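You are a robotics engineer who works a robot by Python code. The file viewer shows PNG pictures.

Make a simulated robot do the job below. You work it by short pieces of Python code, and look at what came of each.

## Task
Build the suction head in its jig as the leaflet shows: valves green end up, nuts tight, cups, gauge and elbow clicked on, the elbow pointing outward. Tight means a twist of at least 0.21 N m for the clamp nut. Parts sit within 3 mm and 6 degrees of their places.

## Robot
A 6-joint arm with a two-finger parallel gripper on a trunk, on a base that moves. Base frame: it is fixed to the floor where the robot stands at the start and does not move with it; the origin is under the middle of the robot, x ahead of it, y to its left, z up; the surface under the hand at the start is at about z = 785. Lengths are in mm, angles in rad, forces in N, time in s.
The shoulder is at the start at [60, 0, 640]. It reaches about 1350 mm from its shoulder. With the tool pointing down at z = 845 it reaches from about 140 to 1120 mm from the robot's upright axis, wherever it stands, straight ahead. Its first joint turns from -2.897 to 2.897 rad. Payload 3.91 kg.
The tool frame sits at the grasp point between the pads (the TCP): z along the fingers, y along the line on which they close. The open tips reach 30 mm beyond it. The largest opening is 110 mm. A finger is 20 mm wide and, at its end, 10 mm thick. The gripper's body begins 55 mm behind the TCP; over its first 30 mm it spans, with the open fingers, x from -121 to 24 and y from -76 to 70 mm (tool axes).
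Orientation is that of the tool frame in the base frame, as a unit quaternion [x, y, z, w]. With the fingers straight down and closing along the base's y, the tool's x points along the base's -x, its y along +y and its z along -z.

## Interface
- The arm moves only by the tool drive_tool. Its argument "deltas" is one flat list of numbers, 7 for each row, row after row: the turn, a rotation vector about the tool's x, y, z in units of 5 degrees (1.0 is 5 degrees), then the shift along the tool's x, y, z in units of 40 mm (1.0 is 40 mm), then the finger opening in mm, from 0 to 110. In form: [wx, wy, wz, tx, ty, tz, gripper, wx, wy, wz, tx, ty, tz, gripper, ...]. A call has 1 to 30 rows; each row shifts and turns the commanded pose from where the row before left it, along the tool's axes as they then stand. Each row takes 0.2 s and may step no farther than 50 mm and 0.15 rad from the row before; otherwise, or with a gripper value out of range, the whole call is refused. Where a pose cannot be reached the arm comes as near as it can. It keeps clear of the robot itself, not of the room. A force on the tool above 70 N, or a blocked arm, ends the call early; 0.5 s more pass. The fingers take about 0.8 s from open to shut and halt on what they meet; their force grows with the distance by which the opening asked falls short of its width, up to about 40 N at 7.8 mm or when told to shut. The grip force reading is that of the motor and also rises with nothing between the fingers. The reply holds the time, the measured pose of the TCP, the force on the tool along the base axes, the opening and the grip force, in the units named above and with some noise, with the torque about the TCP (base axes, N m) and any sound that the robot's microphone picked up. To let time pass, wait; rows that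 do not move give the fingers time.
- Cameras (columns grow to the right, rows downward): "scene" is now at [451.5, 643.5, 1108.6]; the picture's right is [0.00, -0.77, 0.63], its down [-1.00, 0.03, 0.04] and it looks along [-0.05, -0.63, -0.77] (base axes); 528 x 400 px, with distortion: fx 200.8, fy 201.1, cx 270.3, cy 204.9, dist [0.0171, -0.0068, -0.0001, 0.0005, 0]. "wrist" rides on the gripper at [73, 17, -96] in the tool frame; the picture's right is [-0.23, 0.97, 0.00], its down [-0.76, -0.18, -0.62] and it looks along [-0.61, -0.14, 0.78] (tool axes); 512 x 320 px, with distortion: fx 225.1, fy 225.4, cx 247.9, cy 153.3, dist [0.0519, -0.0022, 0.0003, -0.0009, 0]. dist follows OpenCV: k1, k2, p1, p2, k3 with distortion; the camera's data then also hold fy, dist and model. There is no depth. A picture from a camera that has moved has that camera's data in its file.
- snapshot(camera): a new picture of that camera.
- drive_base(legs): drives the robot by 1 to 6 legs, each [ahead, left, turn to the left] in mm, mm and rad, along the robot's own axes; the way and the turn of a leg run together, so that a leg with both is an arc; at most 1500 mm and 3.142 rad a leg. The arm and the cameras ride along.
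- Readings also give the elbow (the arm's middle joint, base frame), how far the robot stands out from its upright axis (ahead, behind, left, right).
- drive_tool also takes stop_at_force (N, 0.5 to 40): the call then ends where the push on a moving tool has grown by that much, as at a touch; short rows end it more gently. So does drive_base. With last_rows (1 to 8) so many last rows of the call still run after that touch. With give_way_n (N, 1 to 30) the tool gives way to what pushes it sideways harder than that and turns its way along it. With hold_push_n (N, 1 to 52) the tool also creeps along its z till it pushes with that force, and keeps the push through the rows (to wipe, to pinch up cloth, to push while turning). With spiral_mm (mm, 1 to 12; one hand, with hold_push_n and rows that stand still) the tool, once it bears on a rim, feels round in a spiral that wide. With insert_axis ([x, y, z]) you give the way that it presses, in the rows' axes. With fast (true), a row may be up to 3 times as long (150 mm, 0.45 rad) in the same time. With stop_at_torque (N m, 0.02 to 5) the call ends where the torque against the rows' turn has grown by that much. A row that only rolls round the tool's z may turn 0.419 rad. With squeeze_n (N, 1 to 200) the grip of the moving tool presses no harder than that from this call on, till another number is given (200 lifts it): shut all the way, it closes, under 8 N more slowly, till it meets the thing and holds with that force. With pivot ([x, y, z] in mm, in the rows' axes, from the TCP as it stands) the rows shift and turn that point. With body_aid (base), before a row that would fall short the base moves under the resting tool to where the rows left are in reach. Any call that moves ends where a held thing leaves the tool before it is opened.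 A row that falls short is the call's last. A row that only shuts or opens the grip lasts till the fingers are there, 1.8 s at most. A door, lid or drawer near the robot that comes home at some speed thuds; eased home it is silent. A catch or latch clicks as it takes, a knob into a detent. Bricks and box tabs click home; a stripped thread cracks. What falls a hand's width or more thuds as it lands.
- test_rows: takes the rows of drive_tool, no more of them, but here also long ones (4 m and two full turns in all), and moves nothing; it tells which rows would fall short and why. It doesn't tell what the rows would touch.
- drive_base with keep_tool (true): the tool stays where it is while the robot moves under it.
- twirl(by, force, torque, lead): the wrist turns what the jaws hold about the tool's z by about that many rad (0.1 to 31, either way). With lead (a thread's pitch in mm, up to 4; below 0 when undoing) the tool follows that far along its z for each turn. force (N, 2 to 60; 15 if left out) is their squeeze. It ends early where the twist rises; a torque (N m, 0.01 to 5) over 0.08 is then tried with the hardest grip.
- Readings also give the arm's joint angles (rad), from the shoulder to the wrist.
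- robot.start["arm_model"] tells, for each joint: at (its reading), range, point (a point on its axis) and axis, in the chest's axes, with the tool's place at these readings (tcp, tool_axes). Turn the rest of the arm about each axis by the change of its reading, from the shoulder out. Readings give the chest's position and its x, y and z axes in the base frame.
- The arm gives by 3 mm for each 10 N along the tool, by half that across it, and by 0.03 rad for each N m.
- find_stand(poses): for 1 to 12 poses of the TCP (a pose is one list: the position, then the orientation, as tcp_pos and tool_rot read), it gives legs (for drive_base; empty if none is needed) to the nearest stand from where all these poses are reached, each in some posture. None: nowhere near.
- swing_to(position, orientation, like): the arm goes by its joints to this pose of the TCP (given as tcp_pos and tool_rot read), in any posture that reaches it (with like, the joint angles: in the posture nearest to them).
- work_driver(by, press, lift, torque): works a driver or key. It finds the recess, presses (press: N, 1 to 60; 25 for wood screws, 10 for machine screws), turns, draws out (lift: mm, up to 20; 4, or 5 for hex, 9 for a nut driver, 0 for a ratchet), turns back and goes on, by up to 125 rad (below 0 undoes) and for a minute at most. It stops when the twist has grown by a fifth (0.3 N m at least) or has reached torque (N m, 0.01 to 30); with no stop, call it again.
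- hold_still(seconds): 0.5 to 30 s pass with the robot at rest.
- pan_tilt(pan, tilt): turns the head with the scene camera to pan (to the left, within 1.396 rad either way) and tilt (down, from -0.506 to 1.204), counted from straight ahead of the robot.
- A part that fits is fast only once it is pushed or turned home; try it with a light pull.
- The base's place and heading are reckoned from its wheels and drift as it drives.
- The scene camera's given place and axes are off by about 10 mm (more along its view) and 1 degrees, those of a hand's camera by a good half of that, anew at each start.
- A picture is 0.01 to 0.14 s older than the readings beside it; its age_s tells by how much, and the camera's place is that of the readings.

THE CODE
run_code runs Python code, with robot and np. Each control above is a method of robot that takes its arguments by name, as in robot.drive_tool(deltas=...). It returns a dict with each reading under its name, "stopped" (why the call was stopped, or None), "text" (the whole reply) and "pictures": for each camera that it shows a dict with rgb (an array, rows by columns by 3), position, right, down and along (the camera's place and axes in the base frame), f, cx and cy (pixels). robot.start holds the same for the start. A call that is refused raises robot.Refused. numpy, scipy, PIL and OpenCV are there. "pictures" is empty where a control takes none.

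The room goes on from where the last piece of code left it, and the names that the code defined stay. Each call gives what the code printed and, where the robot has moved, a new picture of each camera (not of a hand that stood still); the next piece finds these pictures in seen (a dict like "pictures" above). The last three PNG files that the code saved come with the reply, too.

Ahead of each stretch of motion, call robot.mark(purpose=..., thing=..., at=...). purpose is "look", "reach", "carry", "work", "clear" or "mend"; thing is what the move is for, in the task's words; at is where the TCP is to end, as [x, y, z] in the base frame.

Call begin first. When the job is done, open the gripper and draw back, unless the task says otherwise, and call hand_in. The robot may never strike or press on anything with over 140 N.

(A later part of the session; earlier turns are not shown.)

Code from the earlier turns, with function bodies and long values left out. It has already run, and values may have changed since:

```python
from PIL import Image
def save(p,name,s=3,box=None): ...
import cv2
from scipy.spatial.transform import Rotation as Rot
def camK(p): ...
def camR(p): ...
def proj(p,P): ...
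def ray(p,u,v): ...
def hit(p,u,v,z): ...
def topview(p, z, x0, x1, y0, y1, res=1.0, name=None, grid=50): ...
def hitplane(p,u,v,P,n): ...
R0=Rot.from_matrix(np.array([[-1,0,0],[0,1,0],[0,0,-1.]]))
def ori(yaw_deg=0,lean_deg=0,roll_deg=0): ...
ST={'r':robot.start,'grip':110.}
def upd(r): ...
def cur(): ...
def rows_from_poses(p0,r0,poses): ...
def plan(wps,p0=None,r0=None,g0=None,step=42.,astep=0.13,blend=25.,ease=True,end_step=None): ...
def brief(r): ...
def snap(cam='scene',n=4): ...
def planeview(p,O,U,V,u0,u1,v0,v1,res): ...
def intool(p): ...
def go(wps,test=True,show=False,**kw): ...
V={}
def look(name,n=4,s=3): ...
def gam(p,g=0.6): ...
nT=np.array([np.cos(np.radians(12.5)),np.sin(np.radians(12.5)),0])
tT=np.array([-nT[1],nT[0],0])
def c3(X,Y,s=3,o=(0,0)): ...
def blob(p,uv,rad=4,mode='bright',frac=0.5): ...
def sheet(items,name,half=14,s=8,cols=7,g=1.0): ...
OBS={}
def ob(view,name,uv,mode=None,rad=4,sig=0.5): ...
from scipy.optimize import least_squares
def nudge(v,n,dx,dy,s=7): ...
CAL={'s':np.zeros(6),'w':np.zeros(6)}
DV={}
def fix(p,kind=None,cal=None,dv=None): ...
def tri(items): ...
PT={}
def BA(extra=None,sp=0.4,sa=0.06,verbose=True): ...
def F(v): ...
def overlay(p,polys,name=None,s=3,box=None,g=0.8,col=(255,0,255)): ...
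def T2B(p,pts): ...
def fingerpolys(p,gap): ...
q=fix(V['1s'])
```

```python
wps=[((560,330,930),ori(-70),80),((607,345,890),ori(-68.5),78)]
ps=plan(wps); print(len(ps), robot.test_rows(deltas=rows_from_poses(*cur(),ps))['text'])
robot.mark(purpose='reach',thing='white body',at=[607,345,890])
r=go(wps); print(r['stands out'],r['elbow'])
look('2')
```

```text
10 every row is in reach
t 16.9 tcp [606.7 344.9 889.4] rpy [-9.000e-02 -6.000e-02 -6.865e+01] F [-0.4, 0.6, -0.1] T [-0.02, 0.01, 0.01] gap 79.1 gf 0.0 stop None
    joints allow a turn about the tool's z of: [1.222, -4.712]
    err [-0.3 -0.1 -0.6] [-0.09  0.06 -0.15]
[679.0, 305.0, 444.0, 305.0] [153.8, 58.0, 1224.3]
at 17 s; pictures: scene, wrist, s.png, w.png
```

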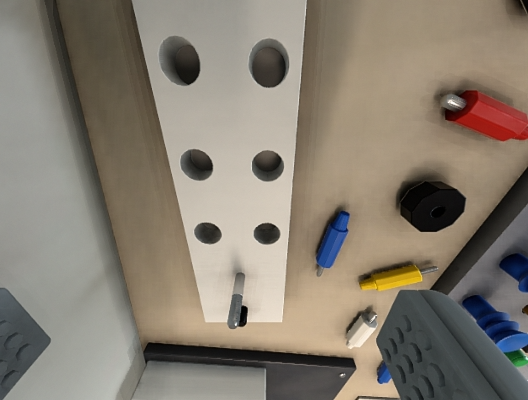

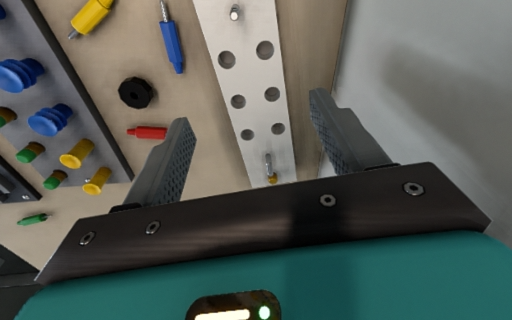

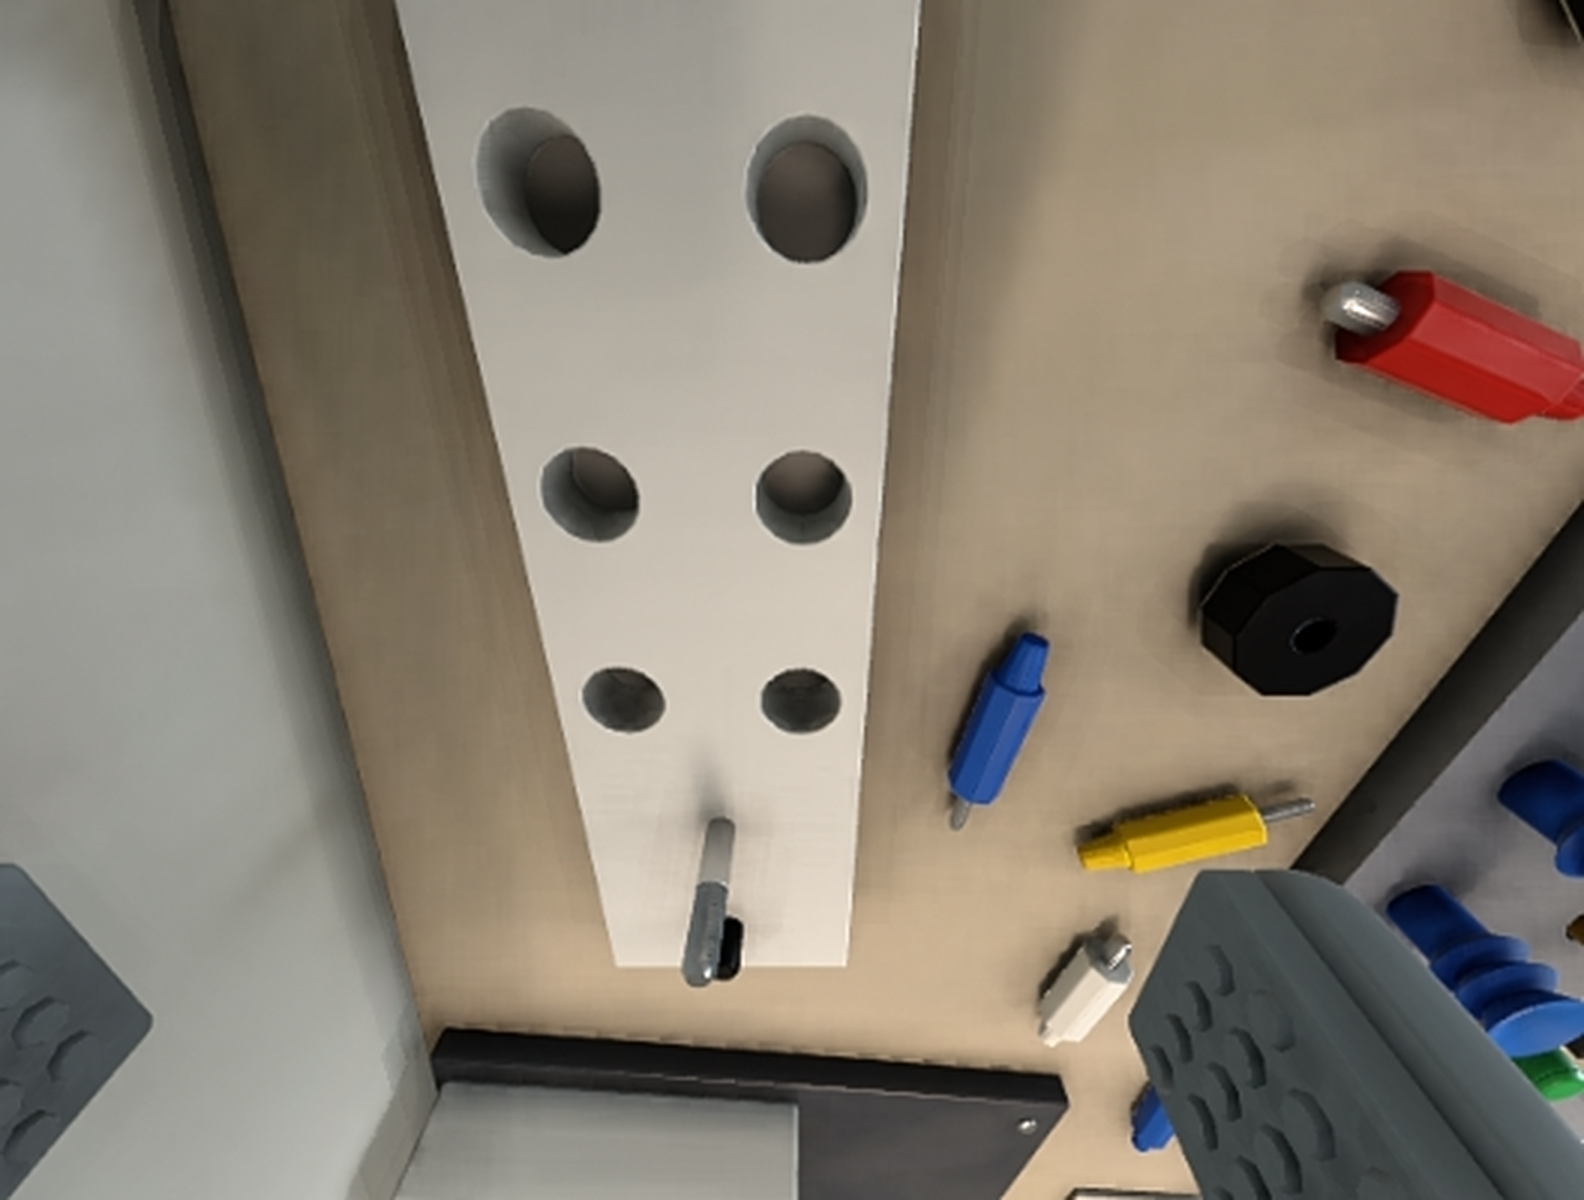

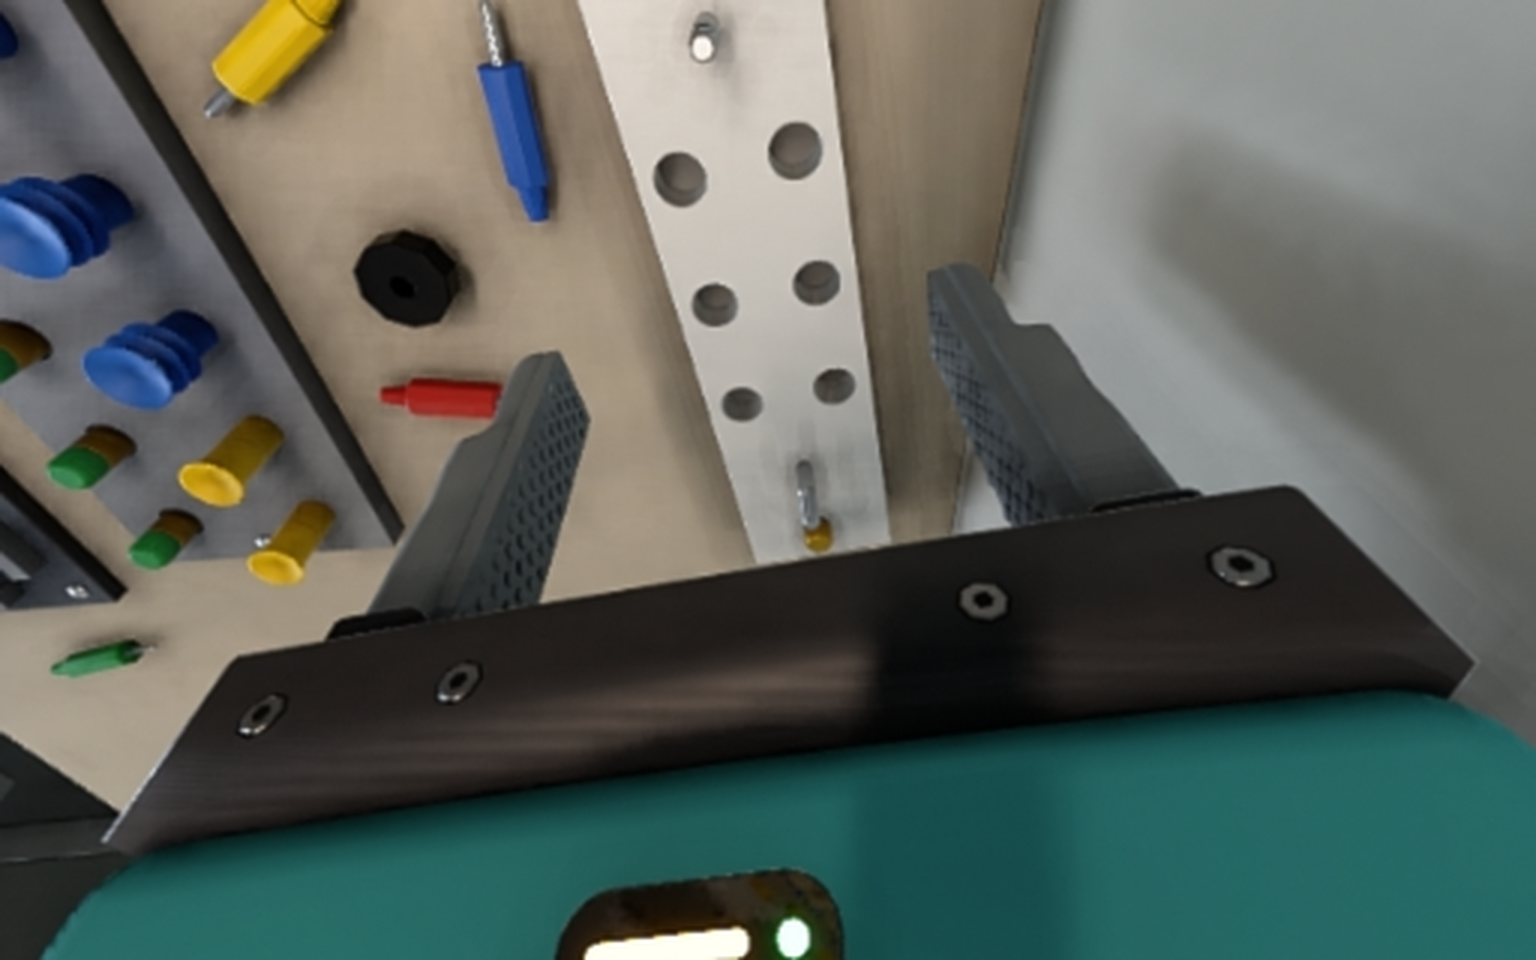

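```python
def samp(p,P,feat=None):
    uv=proj(p,P.reshape(-1,3)).astype(np.float32)
    im=p['rgb'].astype(np.float32)
    if feat: im=feat(im).astype(np.float32)
    a=cv2.remap(im,uv[:,0].reshape(P.shape[:-1]),uv[:,1].reshape(P.shape[:-1]),cv2.INTER_CUBIC,borderMode=cv2.BORDER_REPLICATE)
    H,W=im.shape[:2]; ok=((uv[:,0]>0.5)&(uv[:,0]<W-1.5)&(uv[:,1]>0.5)&(uv[:,1]<H-1.5)).reshape(P.shape[:-1])
    return a,ok
from scipy.ndimage import gaussian_filter1d
def circ(p,P,r,w=2.0,sign=0,feat=None,arc=None,fixr=False,its=3):
    """fit a level circle near P; sign=+1: feature grows outward"""
    P=np.array(P,float); r0=r
    th=np.radians(np.arange(0,360,6.)) if arc is None else np.radians(np.linspace(arc[0],arc[1],40))
    D=np.stack([np.cos(th),np.sin(th),0*th],1)
    px=np.linalg.norm(P-p['position'])/p['f']
    for it in range(its):
        rs=r+np.linspace(-w-px,w+px,81); dr=rs[1]-rs[0]
        a,ok=samp(p,P+D[:,None,:]*rs[None,:,None],feat)
        g=gaussian_filter1d(a,max(0.35*px/dr,1),axis=1,order=1)
        if sign==0: m=np.linalg.norm(g,axis=2) if g.ndim==3 else np.abs(g)
        else: m=sign*(g.mean(2) if g.ndim==3 else g)
        m[:,np.abs(rs-r)>w]=0
        k=m.argmax(1); st=m.max(1); 
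        rr=np.array([ (rs*np.maximum(mm-0.7*s,0)*(np.abs(rs-rs[kk])<1.5*px)).sum()/max((np.maximum(mm-0.7*s,0)*(np.abs(rs-rs[kk])<1.5*px)).sum(),1e-9) for mm,s,kk in zip(m,st,k)])
        good=ok.all(1)&(st>0.15*np.percentile(st,75))
        E=(P+D*rr[:,None])[good,:2]
        if len(E)<6: return None
        if fixr:
            s=least_squares(lambda x:np.linalg.norm(E-x,axis=1)-r0,P[:2],loss='cauchy',f_scale=0.3*px); P[:2]=s.x
        else:
            s=least_squares(lambda x:np.linalg.norm(E-x[:2],axis=1)-x[2],np.r_[P[:2],r],loss='cauchy',f_scale=0.3*px); P[:2]=s.x[:2]; r=s.x[2]
        w=max(w*0.6,0.9*px)
    return P,r,float(np.median(np.abs(s.fun)))
def ring(P,r,n=40):
    th=np.linspace(0,2*np.pi,n); return np.array(P)+r*np.stack([np.cos(th),np.sin(th),0*th],1)
def obc(view,name,P,r,sig=0.25,**kw):
    q=F(view); c=circ(q,P,r,**kw)
    if c is None: print(view,name,'none'); return
    OBS[(view,name)]=(proj(q,c[0])[0],sig); print(view,name,c[0].round(1),'r %.2f res %.2f'%(c[1],c[2])); return c
hs={'b1':((623,699),(795,150),(598,415)),'b2':((590,495),(817,283),(668,408)),'b3':((538,182),(834,385),(730,400)),
    'b4':((801,701),(680,179),(621,508)),'b5':((803,497),(715,304),(687,494)),'b6':((807,188),(742,403),(747,482))}
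for n,(a,b,c) in hs.items():
    P=tri([(F('2s'),c3(*a)),(F('2w'),c3(*b))]); print(n,P.round(1))
    obc('2s',n,hit(F('2s'),*c3(*a),804),7,sign=1); obc('2w',n,hit(F('2w'),*c3(*b),804),7,sign=1); obc('0s',n,hit(F('0s'),*c3(*c,5,(150,20)),804),7,sign=1,sig=0.3)
ob('2s','PS',c3(1026,1125),'bright',5); ob('2w','A',c3(77,591),'bright',4.5)
yel=lambda a:a[...,0]+a[...,1]-2*a[...,2]
ob('2w','y1',c3(211,483),sig=0.6); ob('2w','y2',c3(276,567),sig=0.6)
ob('2s','n1',c3(1314,635),sig=0.7); ob('2w','n1',c3(402,287),sig=0.6); ob('1s','n1',c3(103,562),sig=0.7)
BA()
```

```text
b1 [616.5 373.  800.5]
2s b1 [615.6 370.3 804. ] r 7.17 res 0.03
2w b1 [616.6 373.5 804. ] r 7.09 res 0.04
0s b1 [615.5 373.  804. ] r 6.70 res 0.12
b2 [630.8 337.  799.8]
2s b2 [629.4 335.3 804. ] r 7.17 res 0.04
2w b2 [630.2 338.6 804. ] r 7.04 res 0.05
0s b2 [629.1 337.9 804. ] r 6.84 res 0.12
b3 [645.8 300.2 796.9]
2s b3 [643.1 300.3 804. ] r 7.13 res 0.04
2w b3 [644. 304. 804.] r 6.98 res 0.06
0s b3 [642.8 302.8 804. ] r 6.54 res 0.13
b4 [586.2 360.9 800.7]
2s b4 [586.2 358.6 804. ] r 7.15 res 0.05
2w b4 [587.2 361.9 804. ] r 7.08 res 0.05
0s b4 [585.9 361.4 804. ] r 6.89 res 0.14
b5 [600.3 325.  799.1]
2s b5 [599.9 323.7 804. ] r 7.18 res 0.04
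2w b5 [601.  327.1 804. ] r 7.02 res 0.06
0s b5 [599.7 326.1 804. ] r 6.87 res 0.17
b6 [614.8 287.5 795.9]
2s b6 [613.7 288.7 804. ] r 7.15 res 0.03
2w b6 [614.6 292.4 804. ] r 6.90 res 0.07
0s b6 [613.3 291.2 804. ] r 7.05 res 0.17
cal s [12.01 -1.27 27.52 -0.28  1.19 -0.89] +- [1.15 1.33 0.91 0.19 0.11 0.11]
cal w [-2.84  6.77 -8.92  0.02  0.91 -0.06] +- [1.13 1.25 1.25 0.18 0.12 0.1 ]
0s rms 0.20 [0.07 0.11 0.01 0.   0.   0.  ] []
0w rms 0.21 [0.07 0.11 0.01 0.   0.   0.  ] []
1s rms 0.25 [-0.06 -0.1  -0.07 -0.    0.02  0.02] []
1w rms 0.46 [-0.06 -0.1  -0.07 -0.    0.02  0.02] [('v5', [1.0, 0.2])]
2s rms 0.06 [-0.05  0.04  0.16  0.01 -0.   -0.02] []
2w rms 0.10 [-0.05  0.04  0.16  0.01 -0.   -0.02] []
L2s rms 0.21 [ 0.03 -0.05 -0.09  0.01  0.01 -0.  ] []
L2w rms 0.25 [ 0.03 -0.05 -0.09  0.01  0.01 -0.  ] []
A [349.6 146.1 791.5] n,t 372.9 66.9
B [277.7 129.5 792.3] n,t 299.1 66.3
C [291.5 394.3 791.3] n,t 369.9 321.9
D [219.7 377.9 790.9] n,t 296.3 321.4
E [433.1 190.6 796.6] n,t 464.1 92.3
F [382.9 412.1 794.3] n,t 463.0 319.4
PS [445.9 502.6 793. ] n,t 544.1 394.2
b1 [617.  372.5 801.7] n,t 683.0 230.1
b2 [631.  337.  801.5] n,t 689.0 192.4
b3 [645.3 301.3 801. ] n,t 695.2 154.5
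b4 [587.  360.6 801.8] n,t 651.2 225.0
b5 [601.  325.1 801.5] n,t 657.1 187.3
b6 [615.1 289.3 800.7] n,t 663.2 149.3
g1 [597.3 172.8 784.4] n,t 620.5 39.4
g2 [553.5 140.2 782.1] n,t 570.8 17.1
g3 [691.   35.6 783.9] n,t 682.3 -114.8
g4 [647.2   2.9 783.9] n,t 632.5 -137.3
h1 [355.6 479.6 799.8] n,t 451.0 391.3
h2 [219.3 447.1 800.1] n,t 310.9 389.1
n1 [506.1 314.7 797.9] n,t 562.2 197.7
v1 [361.9 392.1 811.3] n,t 438.2 304.4
v2 [370.4 352.9 811.5] n,t 438.0 264.4
v3 [379.4 314.  811.3] n,t 438.4 224.5
v4 [388.5 275.5 811.1] n,t 438.9 184.9
v5 [397.7 236.7 812.2] n,t 439.5 145.0
v6 [406.7 198.2 811.7] n,t 440.0 105.5
y1 [448.1 248.8 823.2] n,t 491.4 146.0
y2 [457.3 209.8 822.9] n,t 491.8 105.9
at 17 s; pictures: none, as the robot has not moved
```

```python
GAP={'0':109.7,'L2':109.7,'1':90.4,'2':79.1}
FO={('2s',1,-1):(1129,1020),('2s',-1,-1):(1198,871),('2s',1,1):(153,1020),('2s',-1,1):(20,866),
('1s',1,-1):(1191,1025),('1s',-1,-1):(1283,871),('1s',1,1):(86,1023),
('2w',1,-1):(556,352),('2w',-1,-1):(590,419),('2w',1,1):(927,273),('2w',-1,1):(932,357),
('1w',1,-1):(535,359),('1w',-1,-1):(570,424),('1w',1,1):(955,265),('1w',-1,1):(958,350),
('L2w',1,-1):(494,366),('L2w',-1,-1):(528,432),('L2w',1,1):(1005,255),('L2w',-1,1):(1006,339)}
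FO={k:np.array(c3(*v)) for k,v in FO.items()}
sheet([(V[k[0]],uv,str(k)) for k,uv in FO.items()],'a.png',half=14,s=8,cols=7,g=0.7)
```

```text
at 17 s; pictures: a.png
```

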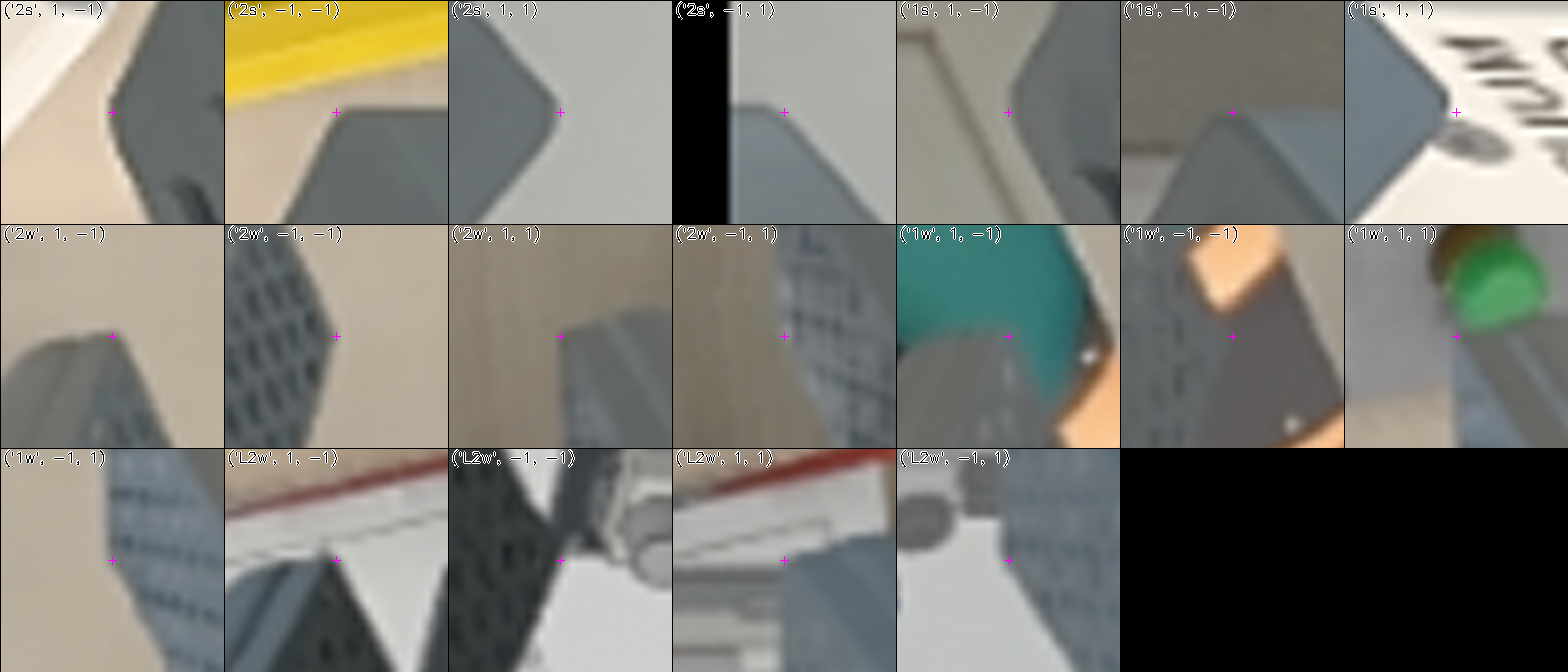

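```python
for k,d in {('2s',1,-1):(-7,-3),('2s',-1,-1):(0,-5),('2s',1,1):(3,-1),('2s',-1,1):(-4,-7),('1s',1,-1):(-2,-7),('1s',-1,-1):(-5,-3),('1s',1,1):(-2,-4),
  ('2w',1,-1):(3,-6),('2w',-1,-1):(0,0),('2w',1,1):(-3,-2),('2w',-1,1):(-3,0),('1w',1,-1):(-2,-10),('1w',1,1):(-4,-2),('1w',-1,1):(-4,0),('L2w',1,-1):(-3,-7),('L2w',1,1):(-3,0),('L2w',-1,1):(-5,-2)}.items(): FO[k]=FO[k]+np.array(d)/8
FO.pop(('1w',-1,-1))
FP=np.array([10.,25.,0.]) # half width, tip z, gap offset
LEVEL=[['A','B','C','D'],['E','F'],['b1','b2','b3','b4','b5','b6'],['g1','g2','g3','g4'],['h1','h2'],['v1','v2','v3','v4','v5','v6'],['y1','y2']]
DIST=[]
def BA(sp=0.4,sa=0.06,verbose=True,show=None):
    names=sorted({n for v,n in OBS if sum(1 for a,b in OBS if b==n)>=2})
    views=sorted({v for v,n in OBS if n in names}); stations=sorted({v[:-1] for v in views}); ns=len(stations)
    x0=np.concatenate([CAL['s'],CAL['w'],FP]+[DV.get(s,np.zeros(6)) for s in stations]+[tri([(fix(V[v]),OBS[(v,m)][0]) for v,m in OBS if m==n]) for n in names])
    per={v:[n for vv,n in OBS if vv==v and n in names] for v in views}
    idx={n:i for i,n in enumerate(names)}
    ov={v:(np.array([OBS[(v,n)][0] for n in per[v]]),np.array([OBS[(v,n)][1] for n in per[v]])[:,None],[idx[n] for n in per[v]]) for v in views}
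    fv=sorted({k[0] for k in FO})
    def unpack(x):
        return {'s':x[:6],'w':x[6:12]},x[12:15],dict(zip(stations,x[15:15+6*ns].reshape(-1,6))),x[15+6*ns:].reshape(-1,3)
    def res(x,det=False):
        cal,fp,dv,P=unpack(x); out=[];D={}
        for v in views:
            q=fix(V[v],v[-1],cal,dv[v[:-1]]); uv,sg,ii=ov[v]
            e=proj(q,P[ii])-uv; D[v]=e; out.append((e/sg).ravel())
        for v in fv:
            ks=[k for k in FO if k[0]==v]; q=fix(V[v],v[-1],cal)
            e=proj(q,T2B(q,[(k[1]*fp[0],k[2]*(GAP[v[:-1]]/2+fp[2]),fp[1]) for k in ks]))-np.array([FO[k] for k in ks]); D['f'+v]=e; out.append(e.ravel()/(1.0 if v[-1]=='s' else 0.6))
        out+= [cal['s']/[8,8,15,1,1,1],cal['w']/[5,5,7,.6,.6,.6],(fp-[10,28,0])/[1,5,0.5]]+[d/[sp,sp,sp,sa,sa,sa] for d in dv.values()]
        for g in LEVEL:
            z=P[[idx[n] for n in g if n in idx],2]
            if len(z)>1: out.append((z-z.mean())/0.15)
        for a,b,d in DIST:
            if a in idx and b in idx: out.append([(np.linalg.norm(P[idx[a]]-P[idx[b]])-d)/0.1])
        return D if det else np.concatenate(out)
    s=least_squares(res,x0,loss='soft_l1',f_scale=2.0,max_nfev=25)
    cal,fp,dv,P=unpack(s.x); CAL.update(cal); DV.update(dv); PT.update(dict(zip(names,P))); FP[:]=fp
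    sd=np.sqrt(np.diag(np.linalg.inv(s.jac.T@s.jac)))
    print('cal s',cal['s'].round(2),'+-',sd[:6].round(2)); print('cal w',cal['w'].round(2),'+-',sd[6:12].round(2)); print('finger',fp.round(2),sd[12:15].round(2))
    D=res(s.x,True)
    for v in views: print(v,'rms %.2f'%np.sqrt((D[v]**2).mean()),dv[v[:-1]].round(2),[(n,e.round(1).tolist()) for n,e in zip(per[v],D[v]) if np.abs(e).max()>1.0])
    print([(v,round(float(np.sqrt((D['f'+v]**2).mean())),2)) for v in fv])
    if verbose:
        for n in names:
            if show is None or n in show: print(n,PT[n].round(1),'n,t %.1f %.1f'%(PT[n]@nT,PT[n]@tT))
np.set_printoptions(suppress=True,linewidth=160)
BA()
print(intool(fix(V['2w']))[0],intool(fix(V['2s']))[0])
```

```text
cal s [12.17 -0.64 27.49 -0.19  1.18 -0.85] +- [0.16 0.48 0.79 0.1  0.08 0.07]
cal w [-3.37  5.3  -9.18 -0.22  0.98 -0.01] +- [0.29 0.7  0.85 0.12 0.08 0.08]
finger [ 9.48 26.51  0.74] [0.11 0.85 0.19]
0s rms 0.20 [-0.04  0.18 -0.03  0.01  0.02  0.01] []
0w rms 0.28 [-0.04  0.18 -0.03  0.01  0.02  0.01] []
1s rms 0.25 [-0.06  0.01 -0.14  0.02  0.03  0.02] []
1w rms 0.48 [-0.06  0.01 -0.14  0.02  0.03  0.02] [('v5', [1.2, 0.1])]
2s rms 0.12 [-0.02 -0.15  0.23 -0.02 -0.01 -0.02] []
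2w rms 0.24 [-0.02 -0.15  0.23 -0.02 -0.01 -0.02] []
L2s rms 0.22 [ 0.11 -0.04 -0.05  0.01  0.    0.01] []
L2w rms 0.26 [ 0.11 -0.04 -0.05  0.01  0.    0.01] []
[('1s', 1.34), ('1w', 2.99), ('2s', 1.03), ('2w', 0.75), ('L2w', 0.76)]
A [349.4 146.3 791.2] n,t 372.8 67.2
B [277.2 129.5 791.2] n,t 298.7 66.4
C [291.5 394.8 791.2] n,t 370.0 322.4
D [219.7 378.3 791.2] n,t 296.4 321.7
E [434.  190.7 794.9] n,t 465.0 92.3
F [382.6 412.1 794.8] n,t 462.7 319.5
PS [445.8 502.8 793. ] n,t 544.1 394.4
b1 [616.8 372.8 801.6] n,t 682.8 230.5
b2 [630.9 337.2 801.5] n,t 688.9 192.7
b3 [645.1 301.4 801.5] n,t 695.0 154.7
b4 [586.7 361.  801.6] n,t 651.0 225.4
b5 [600.8 325.3 801.5] n,t 656.9 187.6
b6 [614.9 289.5 801.5] n,t 663.0 149.5
g1 [597.8 172.5 783.8] n,t 621.0 39.0
g2 [552.5 141.6 783.8] n,t 570.0 18.7
g3 [691.8  35.1 783.8] n,t 682.9 -115.5
g4 [647.5   2.4 783.8] n,t 632.7 -137.8
h1 [355.4 479.8 800. ] n,t 450.9 391.5
h2 [219.2 447.4 800. ] n,t 310.9 389.3
n1 [505.9 314.9 798.1] n,t 562.0 198.0
v1 [361.7 392.2 811.6] n,t 438.0 304.7
v2 [370.2 353.3 811.6] n,t 437.9 264.8
v3 [379.2 314.3 811.6] n,t 438.2 224.8
v4 [388.1 275.8 811.6] n,t 438.7 185.3
v5 [397.7 237.1 811.6] n,t 439.6 145.4
v6 [406.7 198.6 811.6] n,t 440.0 105.8
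y1 [448.  249.2 823.1] n,t 491.3 146.4
y2 [457.1 210.2 823. ] n,t 491.7 106.3
[  74.78636335   14.42842729 -106.48507521] [-44.60645558 -12.38693318  -1.75512054]
at 17 s; pictures: none, as the robot has not moved
```

```python
for i in range(3):
    r=robot.snapshot(camera='wrist'); print(list(r.keys())); p=r['pictures']['wrist']; print(r.get('time_s'),r.get('tcp_pos'),r.get('tool_rot'),r.get('finger_gap'),p['position'],p['right'],p['along'])
print(r['text'])
for v in ('0w','L2w','1w','2w','1s','2s'):
    t,M=intool(V[v]); print(v,t.round(2),Rot.from_matrix(M).as_rotvec(degrees=True).round(2),V[v]['position'])
```

```text
['stopped', 'text', 'taken', 'pictures']
None None None None [596.6 418.9 985.3] [0.9897 0.1433 0.0004] [ 0.0897 -0.6173 -0.7816]
['stopped', 'text', 'taken', 'pictures']
None None None None [596.6 418.9 985.3] [0.9897 0.1433 0.0004] [ 0.0897 -0.6173 -0.7816]
['stopped', 'text', 'taken', 'pictures']
None None None None [596.6 418.9 985.3] [0.9897 0.1433 0.0004] [ 0.0897 -0.6173 -0.7816]
taken
0w [ 71.99  16.89 -96.22] [-27.4  -34.66  98.78] [ 275.1  728.3 1157. ]
L2w [ 72.28  16.82 -95.8 ] [-27.46 -34.65  98.62] [-135.1  768.4  959.6]
1w [ 70.25  18.   -98.13] [-27.44 -34.61  98.78] [ 309.9  302.2 1073.5]
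2w [ 72.49  17.37 -96.01] [-27.47 -34.42  98.77] [596.6 418.9 985.3]
1s [-57.52   0.43 -26.59] [-22.3   22.35 -87.98] [ 321.8  174.1 1001.4]
2s [-57.17  -0.26 -26.24] [-22.4   22.26 -87.93] [627.3 291.6 915.7]
at 17 s; pictures: none, as the robot has not moved
```

```python
az=np.radians(13.17); el=np.radians(38.65)
al=np.array([-np.sin(el)*np.cos(az),-np.sin(el)*np.sin(az),np.cos(el)]); rt=np.array([-np.sin(az),np.cos(az),0]); MW=np.stack([rt,np.cross(al,rt),al],1)
OFFW=np.array([72.4,16.95,-96.0])
def pose_from_w(p):
    R=Rot.from_matrix(camR(p).T@MW.T); return np.array(p['position'])-R.apply(OFFW),R
for s in ('0','L2','1','2'):
    t,R=pose_from_w(V[s+'w']); t0,Rr=V[s+'w']['tcp']; print(s,(t-t0).round(2),(R*Rr.inv()).as_rotvec(degrees=True).round(2))
    V[s+'w']['tcp']=V[s+'s']['tcp']=(t,R)
    print('   ',intool(V[s+'s'])[0].round(2))
def look(name,n=4,s=3):
    a=snap('scene',n); b=snap('wrist',n); t,R=pose_from_w(b); t0,Rr=cur()
    a['tcp']=b['tcp']=(t,R); V[name+'s']=a; V[name+'w']=b; GAP[name]=ST['r']['finger_gap']; ST['pose']=(t,R)
    print('pose',t.round(2),'rpy',(R*R0.inv()).as_euler('xyz',degrees=True).round(2),'since reading',(t-t0).round(1))
    if s:
        save(a,'s.png',s); save(b,'w.png',s)
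BA(show=['A','B','C','D','b1','b2','b3','b4','b5','b6','g1'])
def frame(c,yaw):
    R=Rot.from_euler('z',yaw,degrees=True); return lambda pts: np.array(c)+R.apply(np.array(pts,float))
def fitrigid(model,pts):
    m=np.array(model,float)[:,:2]; p=np.array(pts,float); mc=m.mean(0); pc=p[:,:2].mean(0)
    a=m-mc;b=p[:,:2]-pc
    ang=np.arctan2((a[:,0]*b[:,1]-a[:,1]*b[:,0]).sum(),(a*b).sum()); R=np.array([[np.cos(ang),-np.sin(ang)],[np.sin(ang),np.cos(ang)]])
    sc=((a@R.T)*b).sum()/(a*a).sum()
    return np.r_[pc-R@mc,p[:,2].mean()],np.degrees(ang),sc,np.abs(a@R.T-b).max()
HM={'b1':(-38,16),'b2':(0,16),'b3':(38,16),'b4':(-38,-16),'b5':(0,-16),'b6':(38,-16)}
cB,yB,sc,e=fitrigid(list(HM.values()),[PT[n] for n in HM]); print(cB,yB,sc,e)
def loc(c,yaw,P): return Rot.from_euler('z',-yaw,degrees=True).apply(np.array(P)-c)
for uv in [(617,966),(847,966),(397,0),(920,0)]: print('edge',loc(cB,yB,hit(F('2s'),*c3(*uv),cB[2])).round(1))
for uv in [(410,403),(458,585),(838,357),(860,485)]: print('0s',loc(cB,yB,hit(F('0s'),*c3(*uv,5,(150,20)),cB[2])).round(1))
print('stud top',loc(cB,yB,tri([(F('2s'),c3(699,970)),(F('2w'),c3(703,47)),(F('0s'),c3(599,452,5,(150,20)))])))
print('stud2 top',loc(cB,yB,tri([(F('2w'),c3(811,520)),(F('0s'),c3(843,413,5,(150,20)))])))
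print('black top',loc(cB,yB,tri([(F('2s'),c3(727,968)),(F('0s'),c3(489,479,5,(150,20)))])))
print('brass top',loc(cB,yB,tri([(F('2w'),c3(818,541)),(F('0s'),c3(843,422,5,(150,20)))])))
topview(F('1s'),797,200,380,110,420,0.25,'a.png',grid=10);
```

```text
0 [ 0.35 -0.17  0.19] [-0.04  0.03 -0.03]
    [-104.17  -67.82  -48.16]
L2 [ 0.25 -0.02 -0.06] [-0.12 -0.03  0.08]
    [-125.31  -34.7   -36.12]
1 [ 1.48 -1.82  2.09] [ 0.03 -0.   -0.01]
    [-55.41  -0.61 -24.54]
2 [ 0.57  0.51 -0.17] [ 0.15 -0.08  0.06]
    [-57.38  -0.98 -26.53]
cal s [11.71 -1.3  27.81 -0.27  1.17 -0.85] +- [0.2  0.49 0.8  0.1  0.08 0.07]
cal w [-2.68  4.7  -8.83 -0.27  0.94  0.  ] +- [0.28 0.69 0.85 0.12 0.08 0.07]
finger [ 9.65 27.63  0.94] [0.11 0.85 0.19]
0s rms 0.20 [0.07 0.17 0.02 0.01 0.01 0.03] []
0w rms 0.28 [0.07 0.17 0.02 0.01 0.01 0.03] []
1s rms 0.26 [-0.15  0.06 -0.17  0.02  0.04  0.02] []
1w rms 0.47 [-0.15  0.06 -0.17  0.02  0.04  0.02] [('v5', [1.2, 0.1])]
2s rms 0.15 [-0.01 -0.2   0.23 -0.02 -0.01 -0.01] []
2w rms 0.27 [-0.01 -0.2   0.23 -0.02 -0.01 -0.01] []
L2s rms 0.20 [ 0.09 -0.03 -0.07  0.01  0.    0.01] []
L2w rms 0.21 [ 0.09 -0.03 -0.07  0.01  0.    0.01] []
[('1s', 5.52), ('1w', 0.48), ('2s', 1.83), ('2w', 0.6), ('L2w', 0.46)]
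A [349.7 146.3 790.8] n,t 373.1 67.1
B [277.6 129.5 790.8] n,t 299.1 66.3
C [291.9 395.  790.8] n,t 370.4 322.5
D [220.1 378.4 790.7] n,t 296.8 321.8
b1 [617.4 372.9 800.8] n,t 683.4 230.4
b2 [631.5 337.2 800.7] n,t 689.5 192.5
b3 [645.7 301.2 800.6] n,t 695.6 154.4
b4 [587.3 361.  800.8] n,t 651.5 225.3
b5 [601.3 325.3 800.7] n,t 657.4 187.4
b6 [615.5 289.3 800.6] n,t 663.5 149.2
g1 [598.1 172.4 783.2] n,t 621.3 38.9
[616.42597475 331.1299917  800.70132641] -68.45728345720451 1.0138736988058354 0.65463491886252
edge [-119.3   28.2    0. ]
edge [-119.4  -28.5    0. ]
edge [54.8 28.3  0. ]
edge [ 55.9 -28.4   0. ]
0s [-117.6   27.3    0. ]
0s [-120.   -29.1    0. ]
0s [119.1  27.2   0. ]
0s [118.6 -28.1   0. ]
stud top [-70.54085509  -0.24773539  30.10416683]
stud2 top [71.16934278 -0.46582403 28.61081506]
black top [-103.199096     -0.51079776   10.34693239]
brass top [104.95781135  -0.56786285   5.75331401]
at 17 s; pictures: a.png
```

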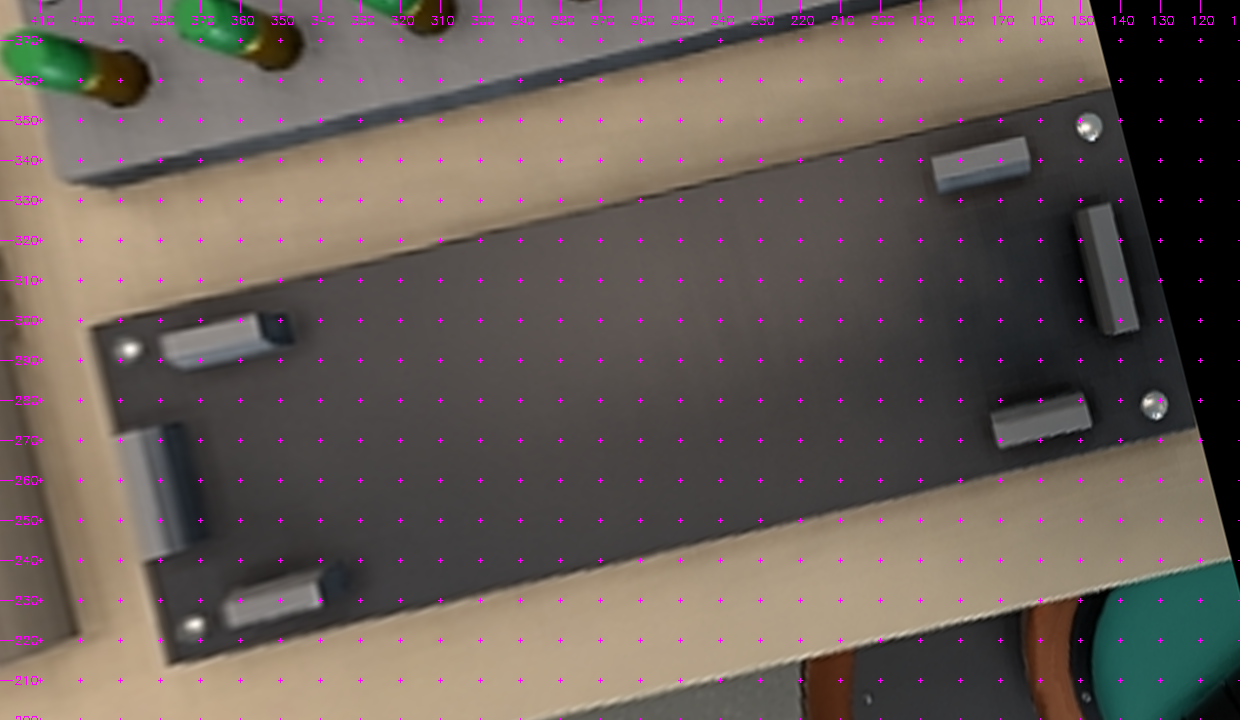

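```python
def settle(maxn=14):
    last=None;k=0
    for i in range(maxn):
        p=robot.snapshot(camera='wrist')['pictures']['wrist']; x=np.r_[p['position'],100*p['along'],100*p['right']]
        if last is not None and np.abs(x-last).max()<0.11: k+=1
        else: k=0
        last=x
        if k>=2: break
    return i
def look(name,n=4,s=3):
    k=settle()
    a=snap('scene',n); b=snap('wrist',n); t,R=pose_from_w(b); t0,Rr=cur()
    a['tcp']=b['tcp']=(t,R); V[name+'s']=a; V[name+'w']=b; GAP[name]=ST['r']['finger_gap']; ST['pose']=(t,R)
    print('pose',t.round(2),'rpy',(R*R0.inv()).as_euler('xyz',degrees=True).round(2),'since reading',(t-t0).round(1),'waited',k,'s in tool',intool(a)[0].round(2))
    if s:
        save(a,'s.png',s); save(b,'w.png',s)
look('2b',n=6,s=0)
for c in 'sw':
    a=V['2'+c];b=V['2b'+c]
    print(c,(b['position']-a['position']).round(2),(b['along']-a['along']).round(4),cv2.phaseCorrelate(a['rgb'][:180].mean(2),b['rgb'][:180].mean(2)))
print(intool(V['2bs']))
```

```text
pose [607.27 345.41 889.23] rpy [  0.04   0.05 -68.59] since reading [ 0.6  0.5 -0.2] waited 2 s in tool [-57.38  -0.98 -26.53]
s [ 0. -0. -0.] [-0.  0. -0.] ((0.0037982870856012596, -0.0004571440358347445), 0.9954179852416071)
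w [0. 0. 0.] [ 0. -0.  0.] ((0.0005377886919006869, 0.0010982986848659948), 0.9998243454533055)
(array([-57.38372361,  -0.97655395, -26.52508546]), array([[ 0.0021531 ,  0.87989511,  0.47516308],
       [-0.99999725,  0.00233475,  0.00020783],
       [-0.00092652, -0.47516222,  0.87989772]]))
at 17 s; pictures: none, as the robot has not moved
```

```python
OFFS,MS=intool(V['2bs'])
def pose_from_s(p):
    R=Rot.from_matrix(camR(p).T@MS.T); return np.array(p['position'])-R.apply(OFFS),R
V['1s']['tcp']=pose_from_s(V['1s'])
BA(show=['A','B','C','D','g1'])
cB,yB,sc,e=fitrigid(list(HM.values()),[PT[n] for n in HM]); print(cB,yB,sc,e)
def upd(r):
    if 'tcp_pos' in r: ST['r']=r; ST['pose']=None
    return r
def cur():
    if ST.get('pose') is not None: return ST['pose']
    r=ST['r']; return np.array(r['tcp_pos'],float), Rot.from_quat(r['tool_rot'])
def run(poses,base=None,**kw):
    p0,r0=base or cur()
    assert len(poses)<=30,len(poses)
    r=upd(robot.drive_tool(deltas=rows_from_poses(p0,r0,poses),**kw)); ST['grip']=poses[-1][2]; ST['aim']=(np.array(poses[-1][0]),poses[-1][1])
    brief(r); p,R=cur(); print('    err',(p-poses[-1][0]).round(1),np.degrees((R*poses[-1][1].inv()).as_rotvec()).round(2))
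    return r
def seq(*parts,base=None):
    """parts: ('m',wps,{opts}) moves, ('g',opening) grip, ('w',n) still rows"""
    p,R=base or cur(); g=ST['grip']; out=[]
    for a in parts:
        if a[0]=='m': out+=plan(a[1],p0=p,r0=R,g0=g,**(a[2] if len(a)>2 else {}))
        elif a[0]=='g': out.append((p,R,a[1]))
        elif a[0]=='w': out+=[(p,R,g)]*a[1]
        p,R,g=out[-1]
    return out
tgt=np.array([cB[0],cB[1],818.5]); Rg=ori(yB)
robot.mark(purpose='reach',thing='white body',at=tgt.tolist())
r=run(seq(('m',[(tgt+[0,0,35],Rg,76),(tgt,Rg,74)],dict(step=28,end_step=6,blend=15)),('w',1),('g',44)))
look('3')
```

```text
cal s [11.33 -0.94 28.1  -0.19  1.18 -0.87] +- [0.15 0.47 0.79 0.1  0.08 0.07]
cal w [-2.72  5.1  -8.85 -0.17  1.   -0.01] +- [0.28 0.67 0.84 0.12 0.08 0.07]
finger [ 9.6  27.24  0.9 ] [0.1  0.84 0.18]
0s rms 0.20 [ 0.13  0.15  0.09 -0.01 -0.01  0.02] []
0w rms 0.30 [ 0.13  0.15  0.09 -0.01 -0.01  0.02] []
1s rms 0.26 [-0.11  0.04 -0.19  0.02  0.04  0.02] []
1w rms 0.50 [-0.11  0.04 -0.19  0.02  0.04  0.02] [('v5', [1.2, 0.0])]
2s rms 0.09 [-0.09 -0.1   0.14 -0.01 -0.01 -0.01] []
2w rms 0.19 [-0.09 -0.1   0.14 -0.01 -0.01 -0.01] []
L2s rms 0.24 [ 0.07 -0.08 -0.04  0.    0.    0.  ] []
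L2w rms 0.26 [ 0.07 -0.08 -0.04  0.    0.    0.  ] []
[('1s', 0.43), ('1w', 0.49), ('2s', 0.73), ('2w', 0.58), ('L2w', 0.46)]
A [350.2 146.6 790.6] n,t 373.6 67.3
B [278.  129.7 790.6] n,t 299.5 66.5
C [292.1 395.1 790.6] n,t 370.7 322.5
D [220.5 378.4 790.5] n,t 297.2 321.7
g1 [598.7 172.8 783.1] n,t 621.9 39.1
[616.5180399  331.52181774 800.97124988] -68.41693131506122 1.0089553299158946 0.43318986205455445
t 19.0 tcp [616.8 329.9 820.1] rpy [ -0.41  -0.   -68.4 ] F [-1.9, 0.9, 0.8] T [-0.01, -0.02, -0.02] gap 55.8 gf 39.9 stop None
    mean force: [-0.28, -0.06, 0.51] | joints allow a turn about the tool's z of: [1.222, -4.712]
    err [ 0.3 -1.6  1.6] [-0.16  0.38  0.02]
pose [616.26 329.4  818.78] rpy [ -0.23  -0.09 -68.19] since reading [-0.5 -0.5 -1.3] waited 2 s in tool [-56.49   0.18 -26.33]
at 19 s; pictures: scene, wrist, s.png, w.png
```

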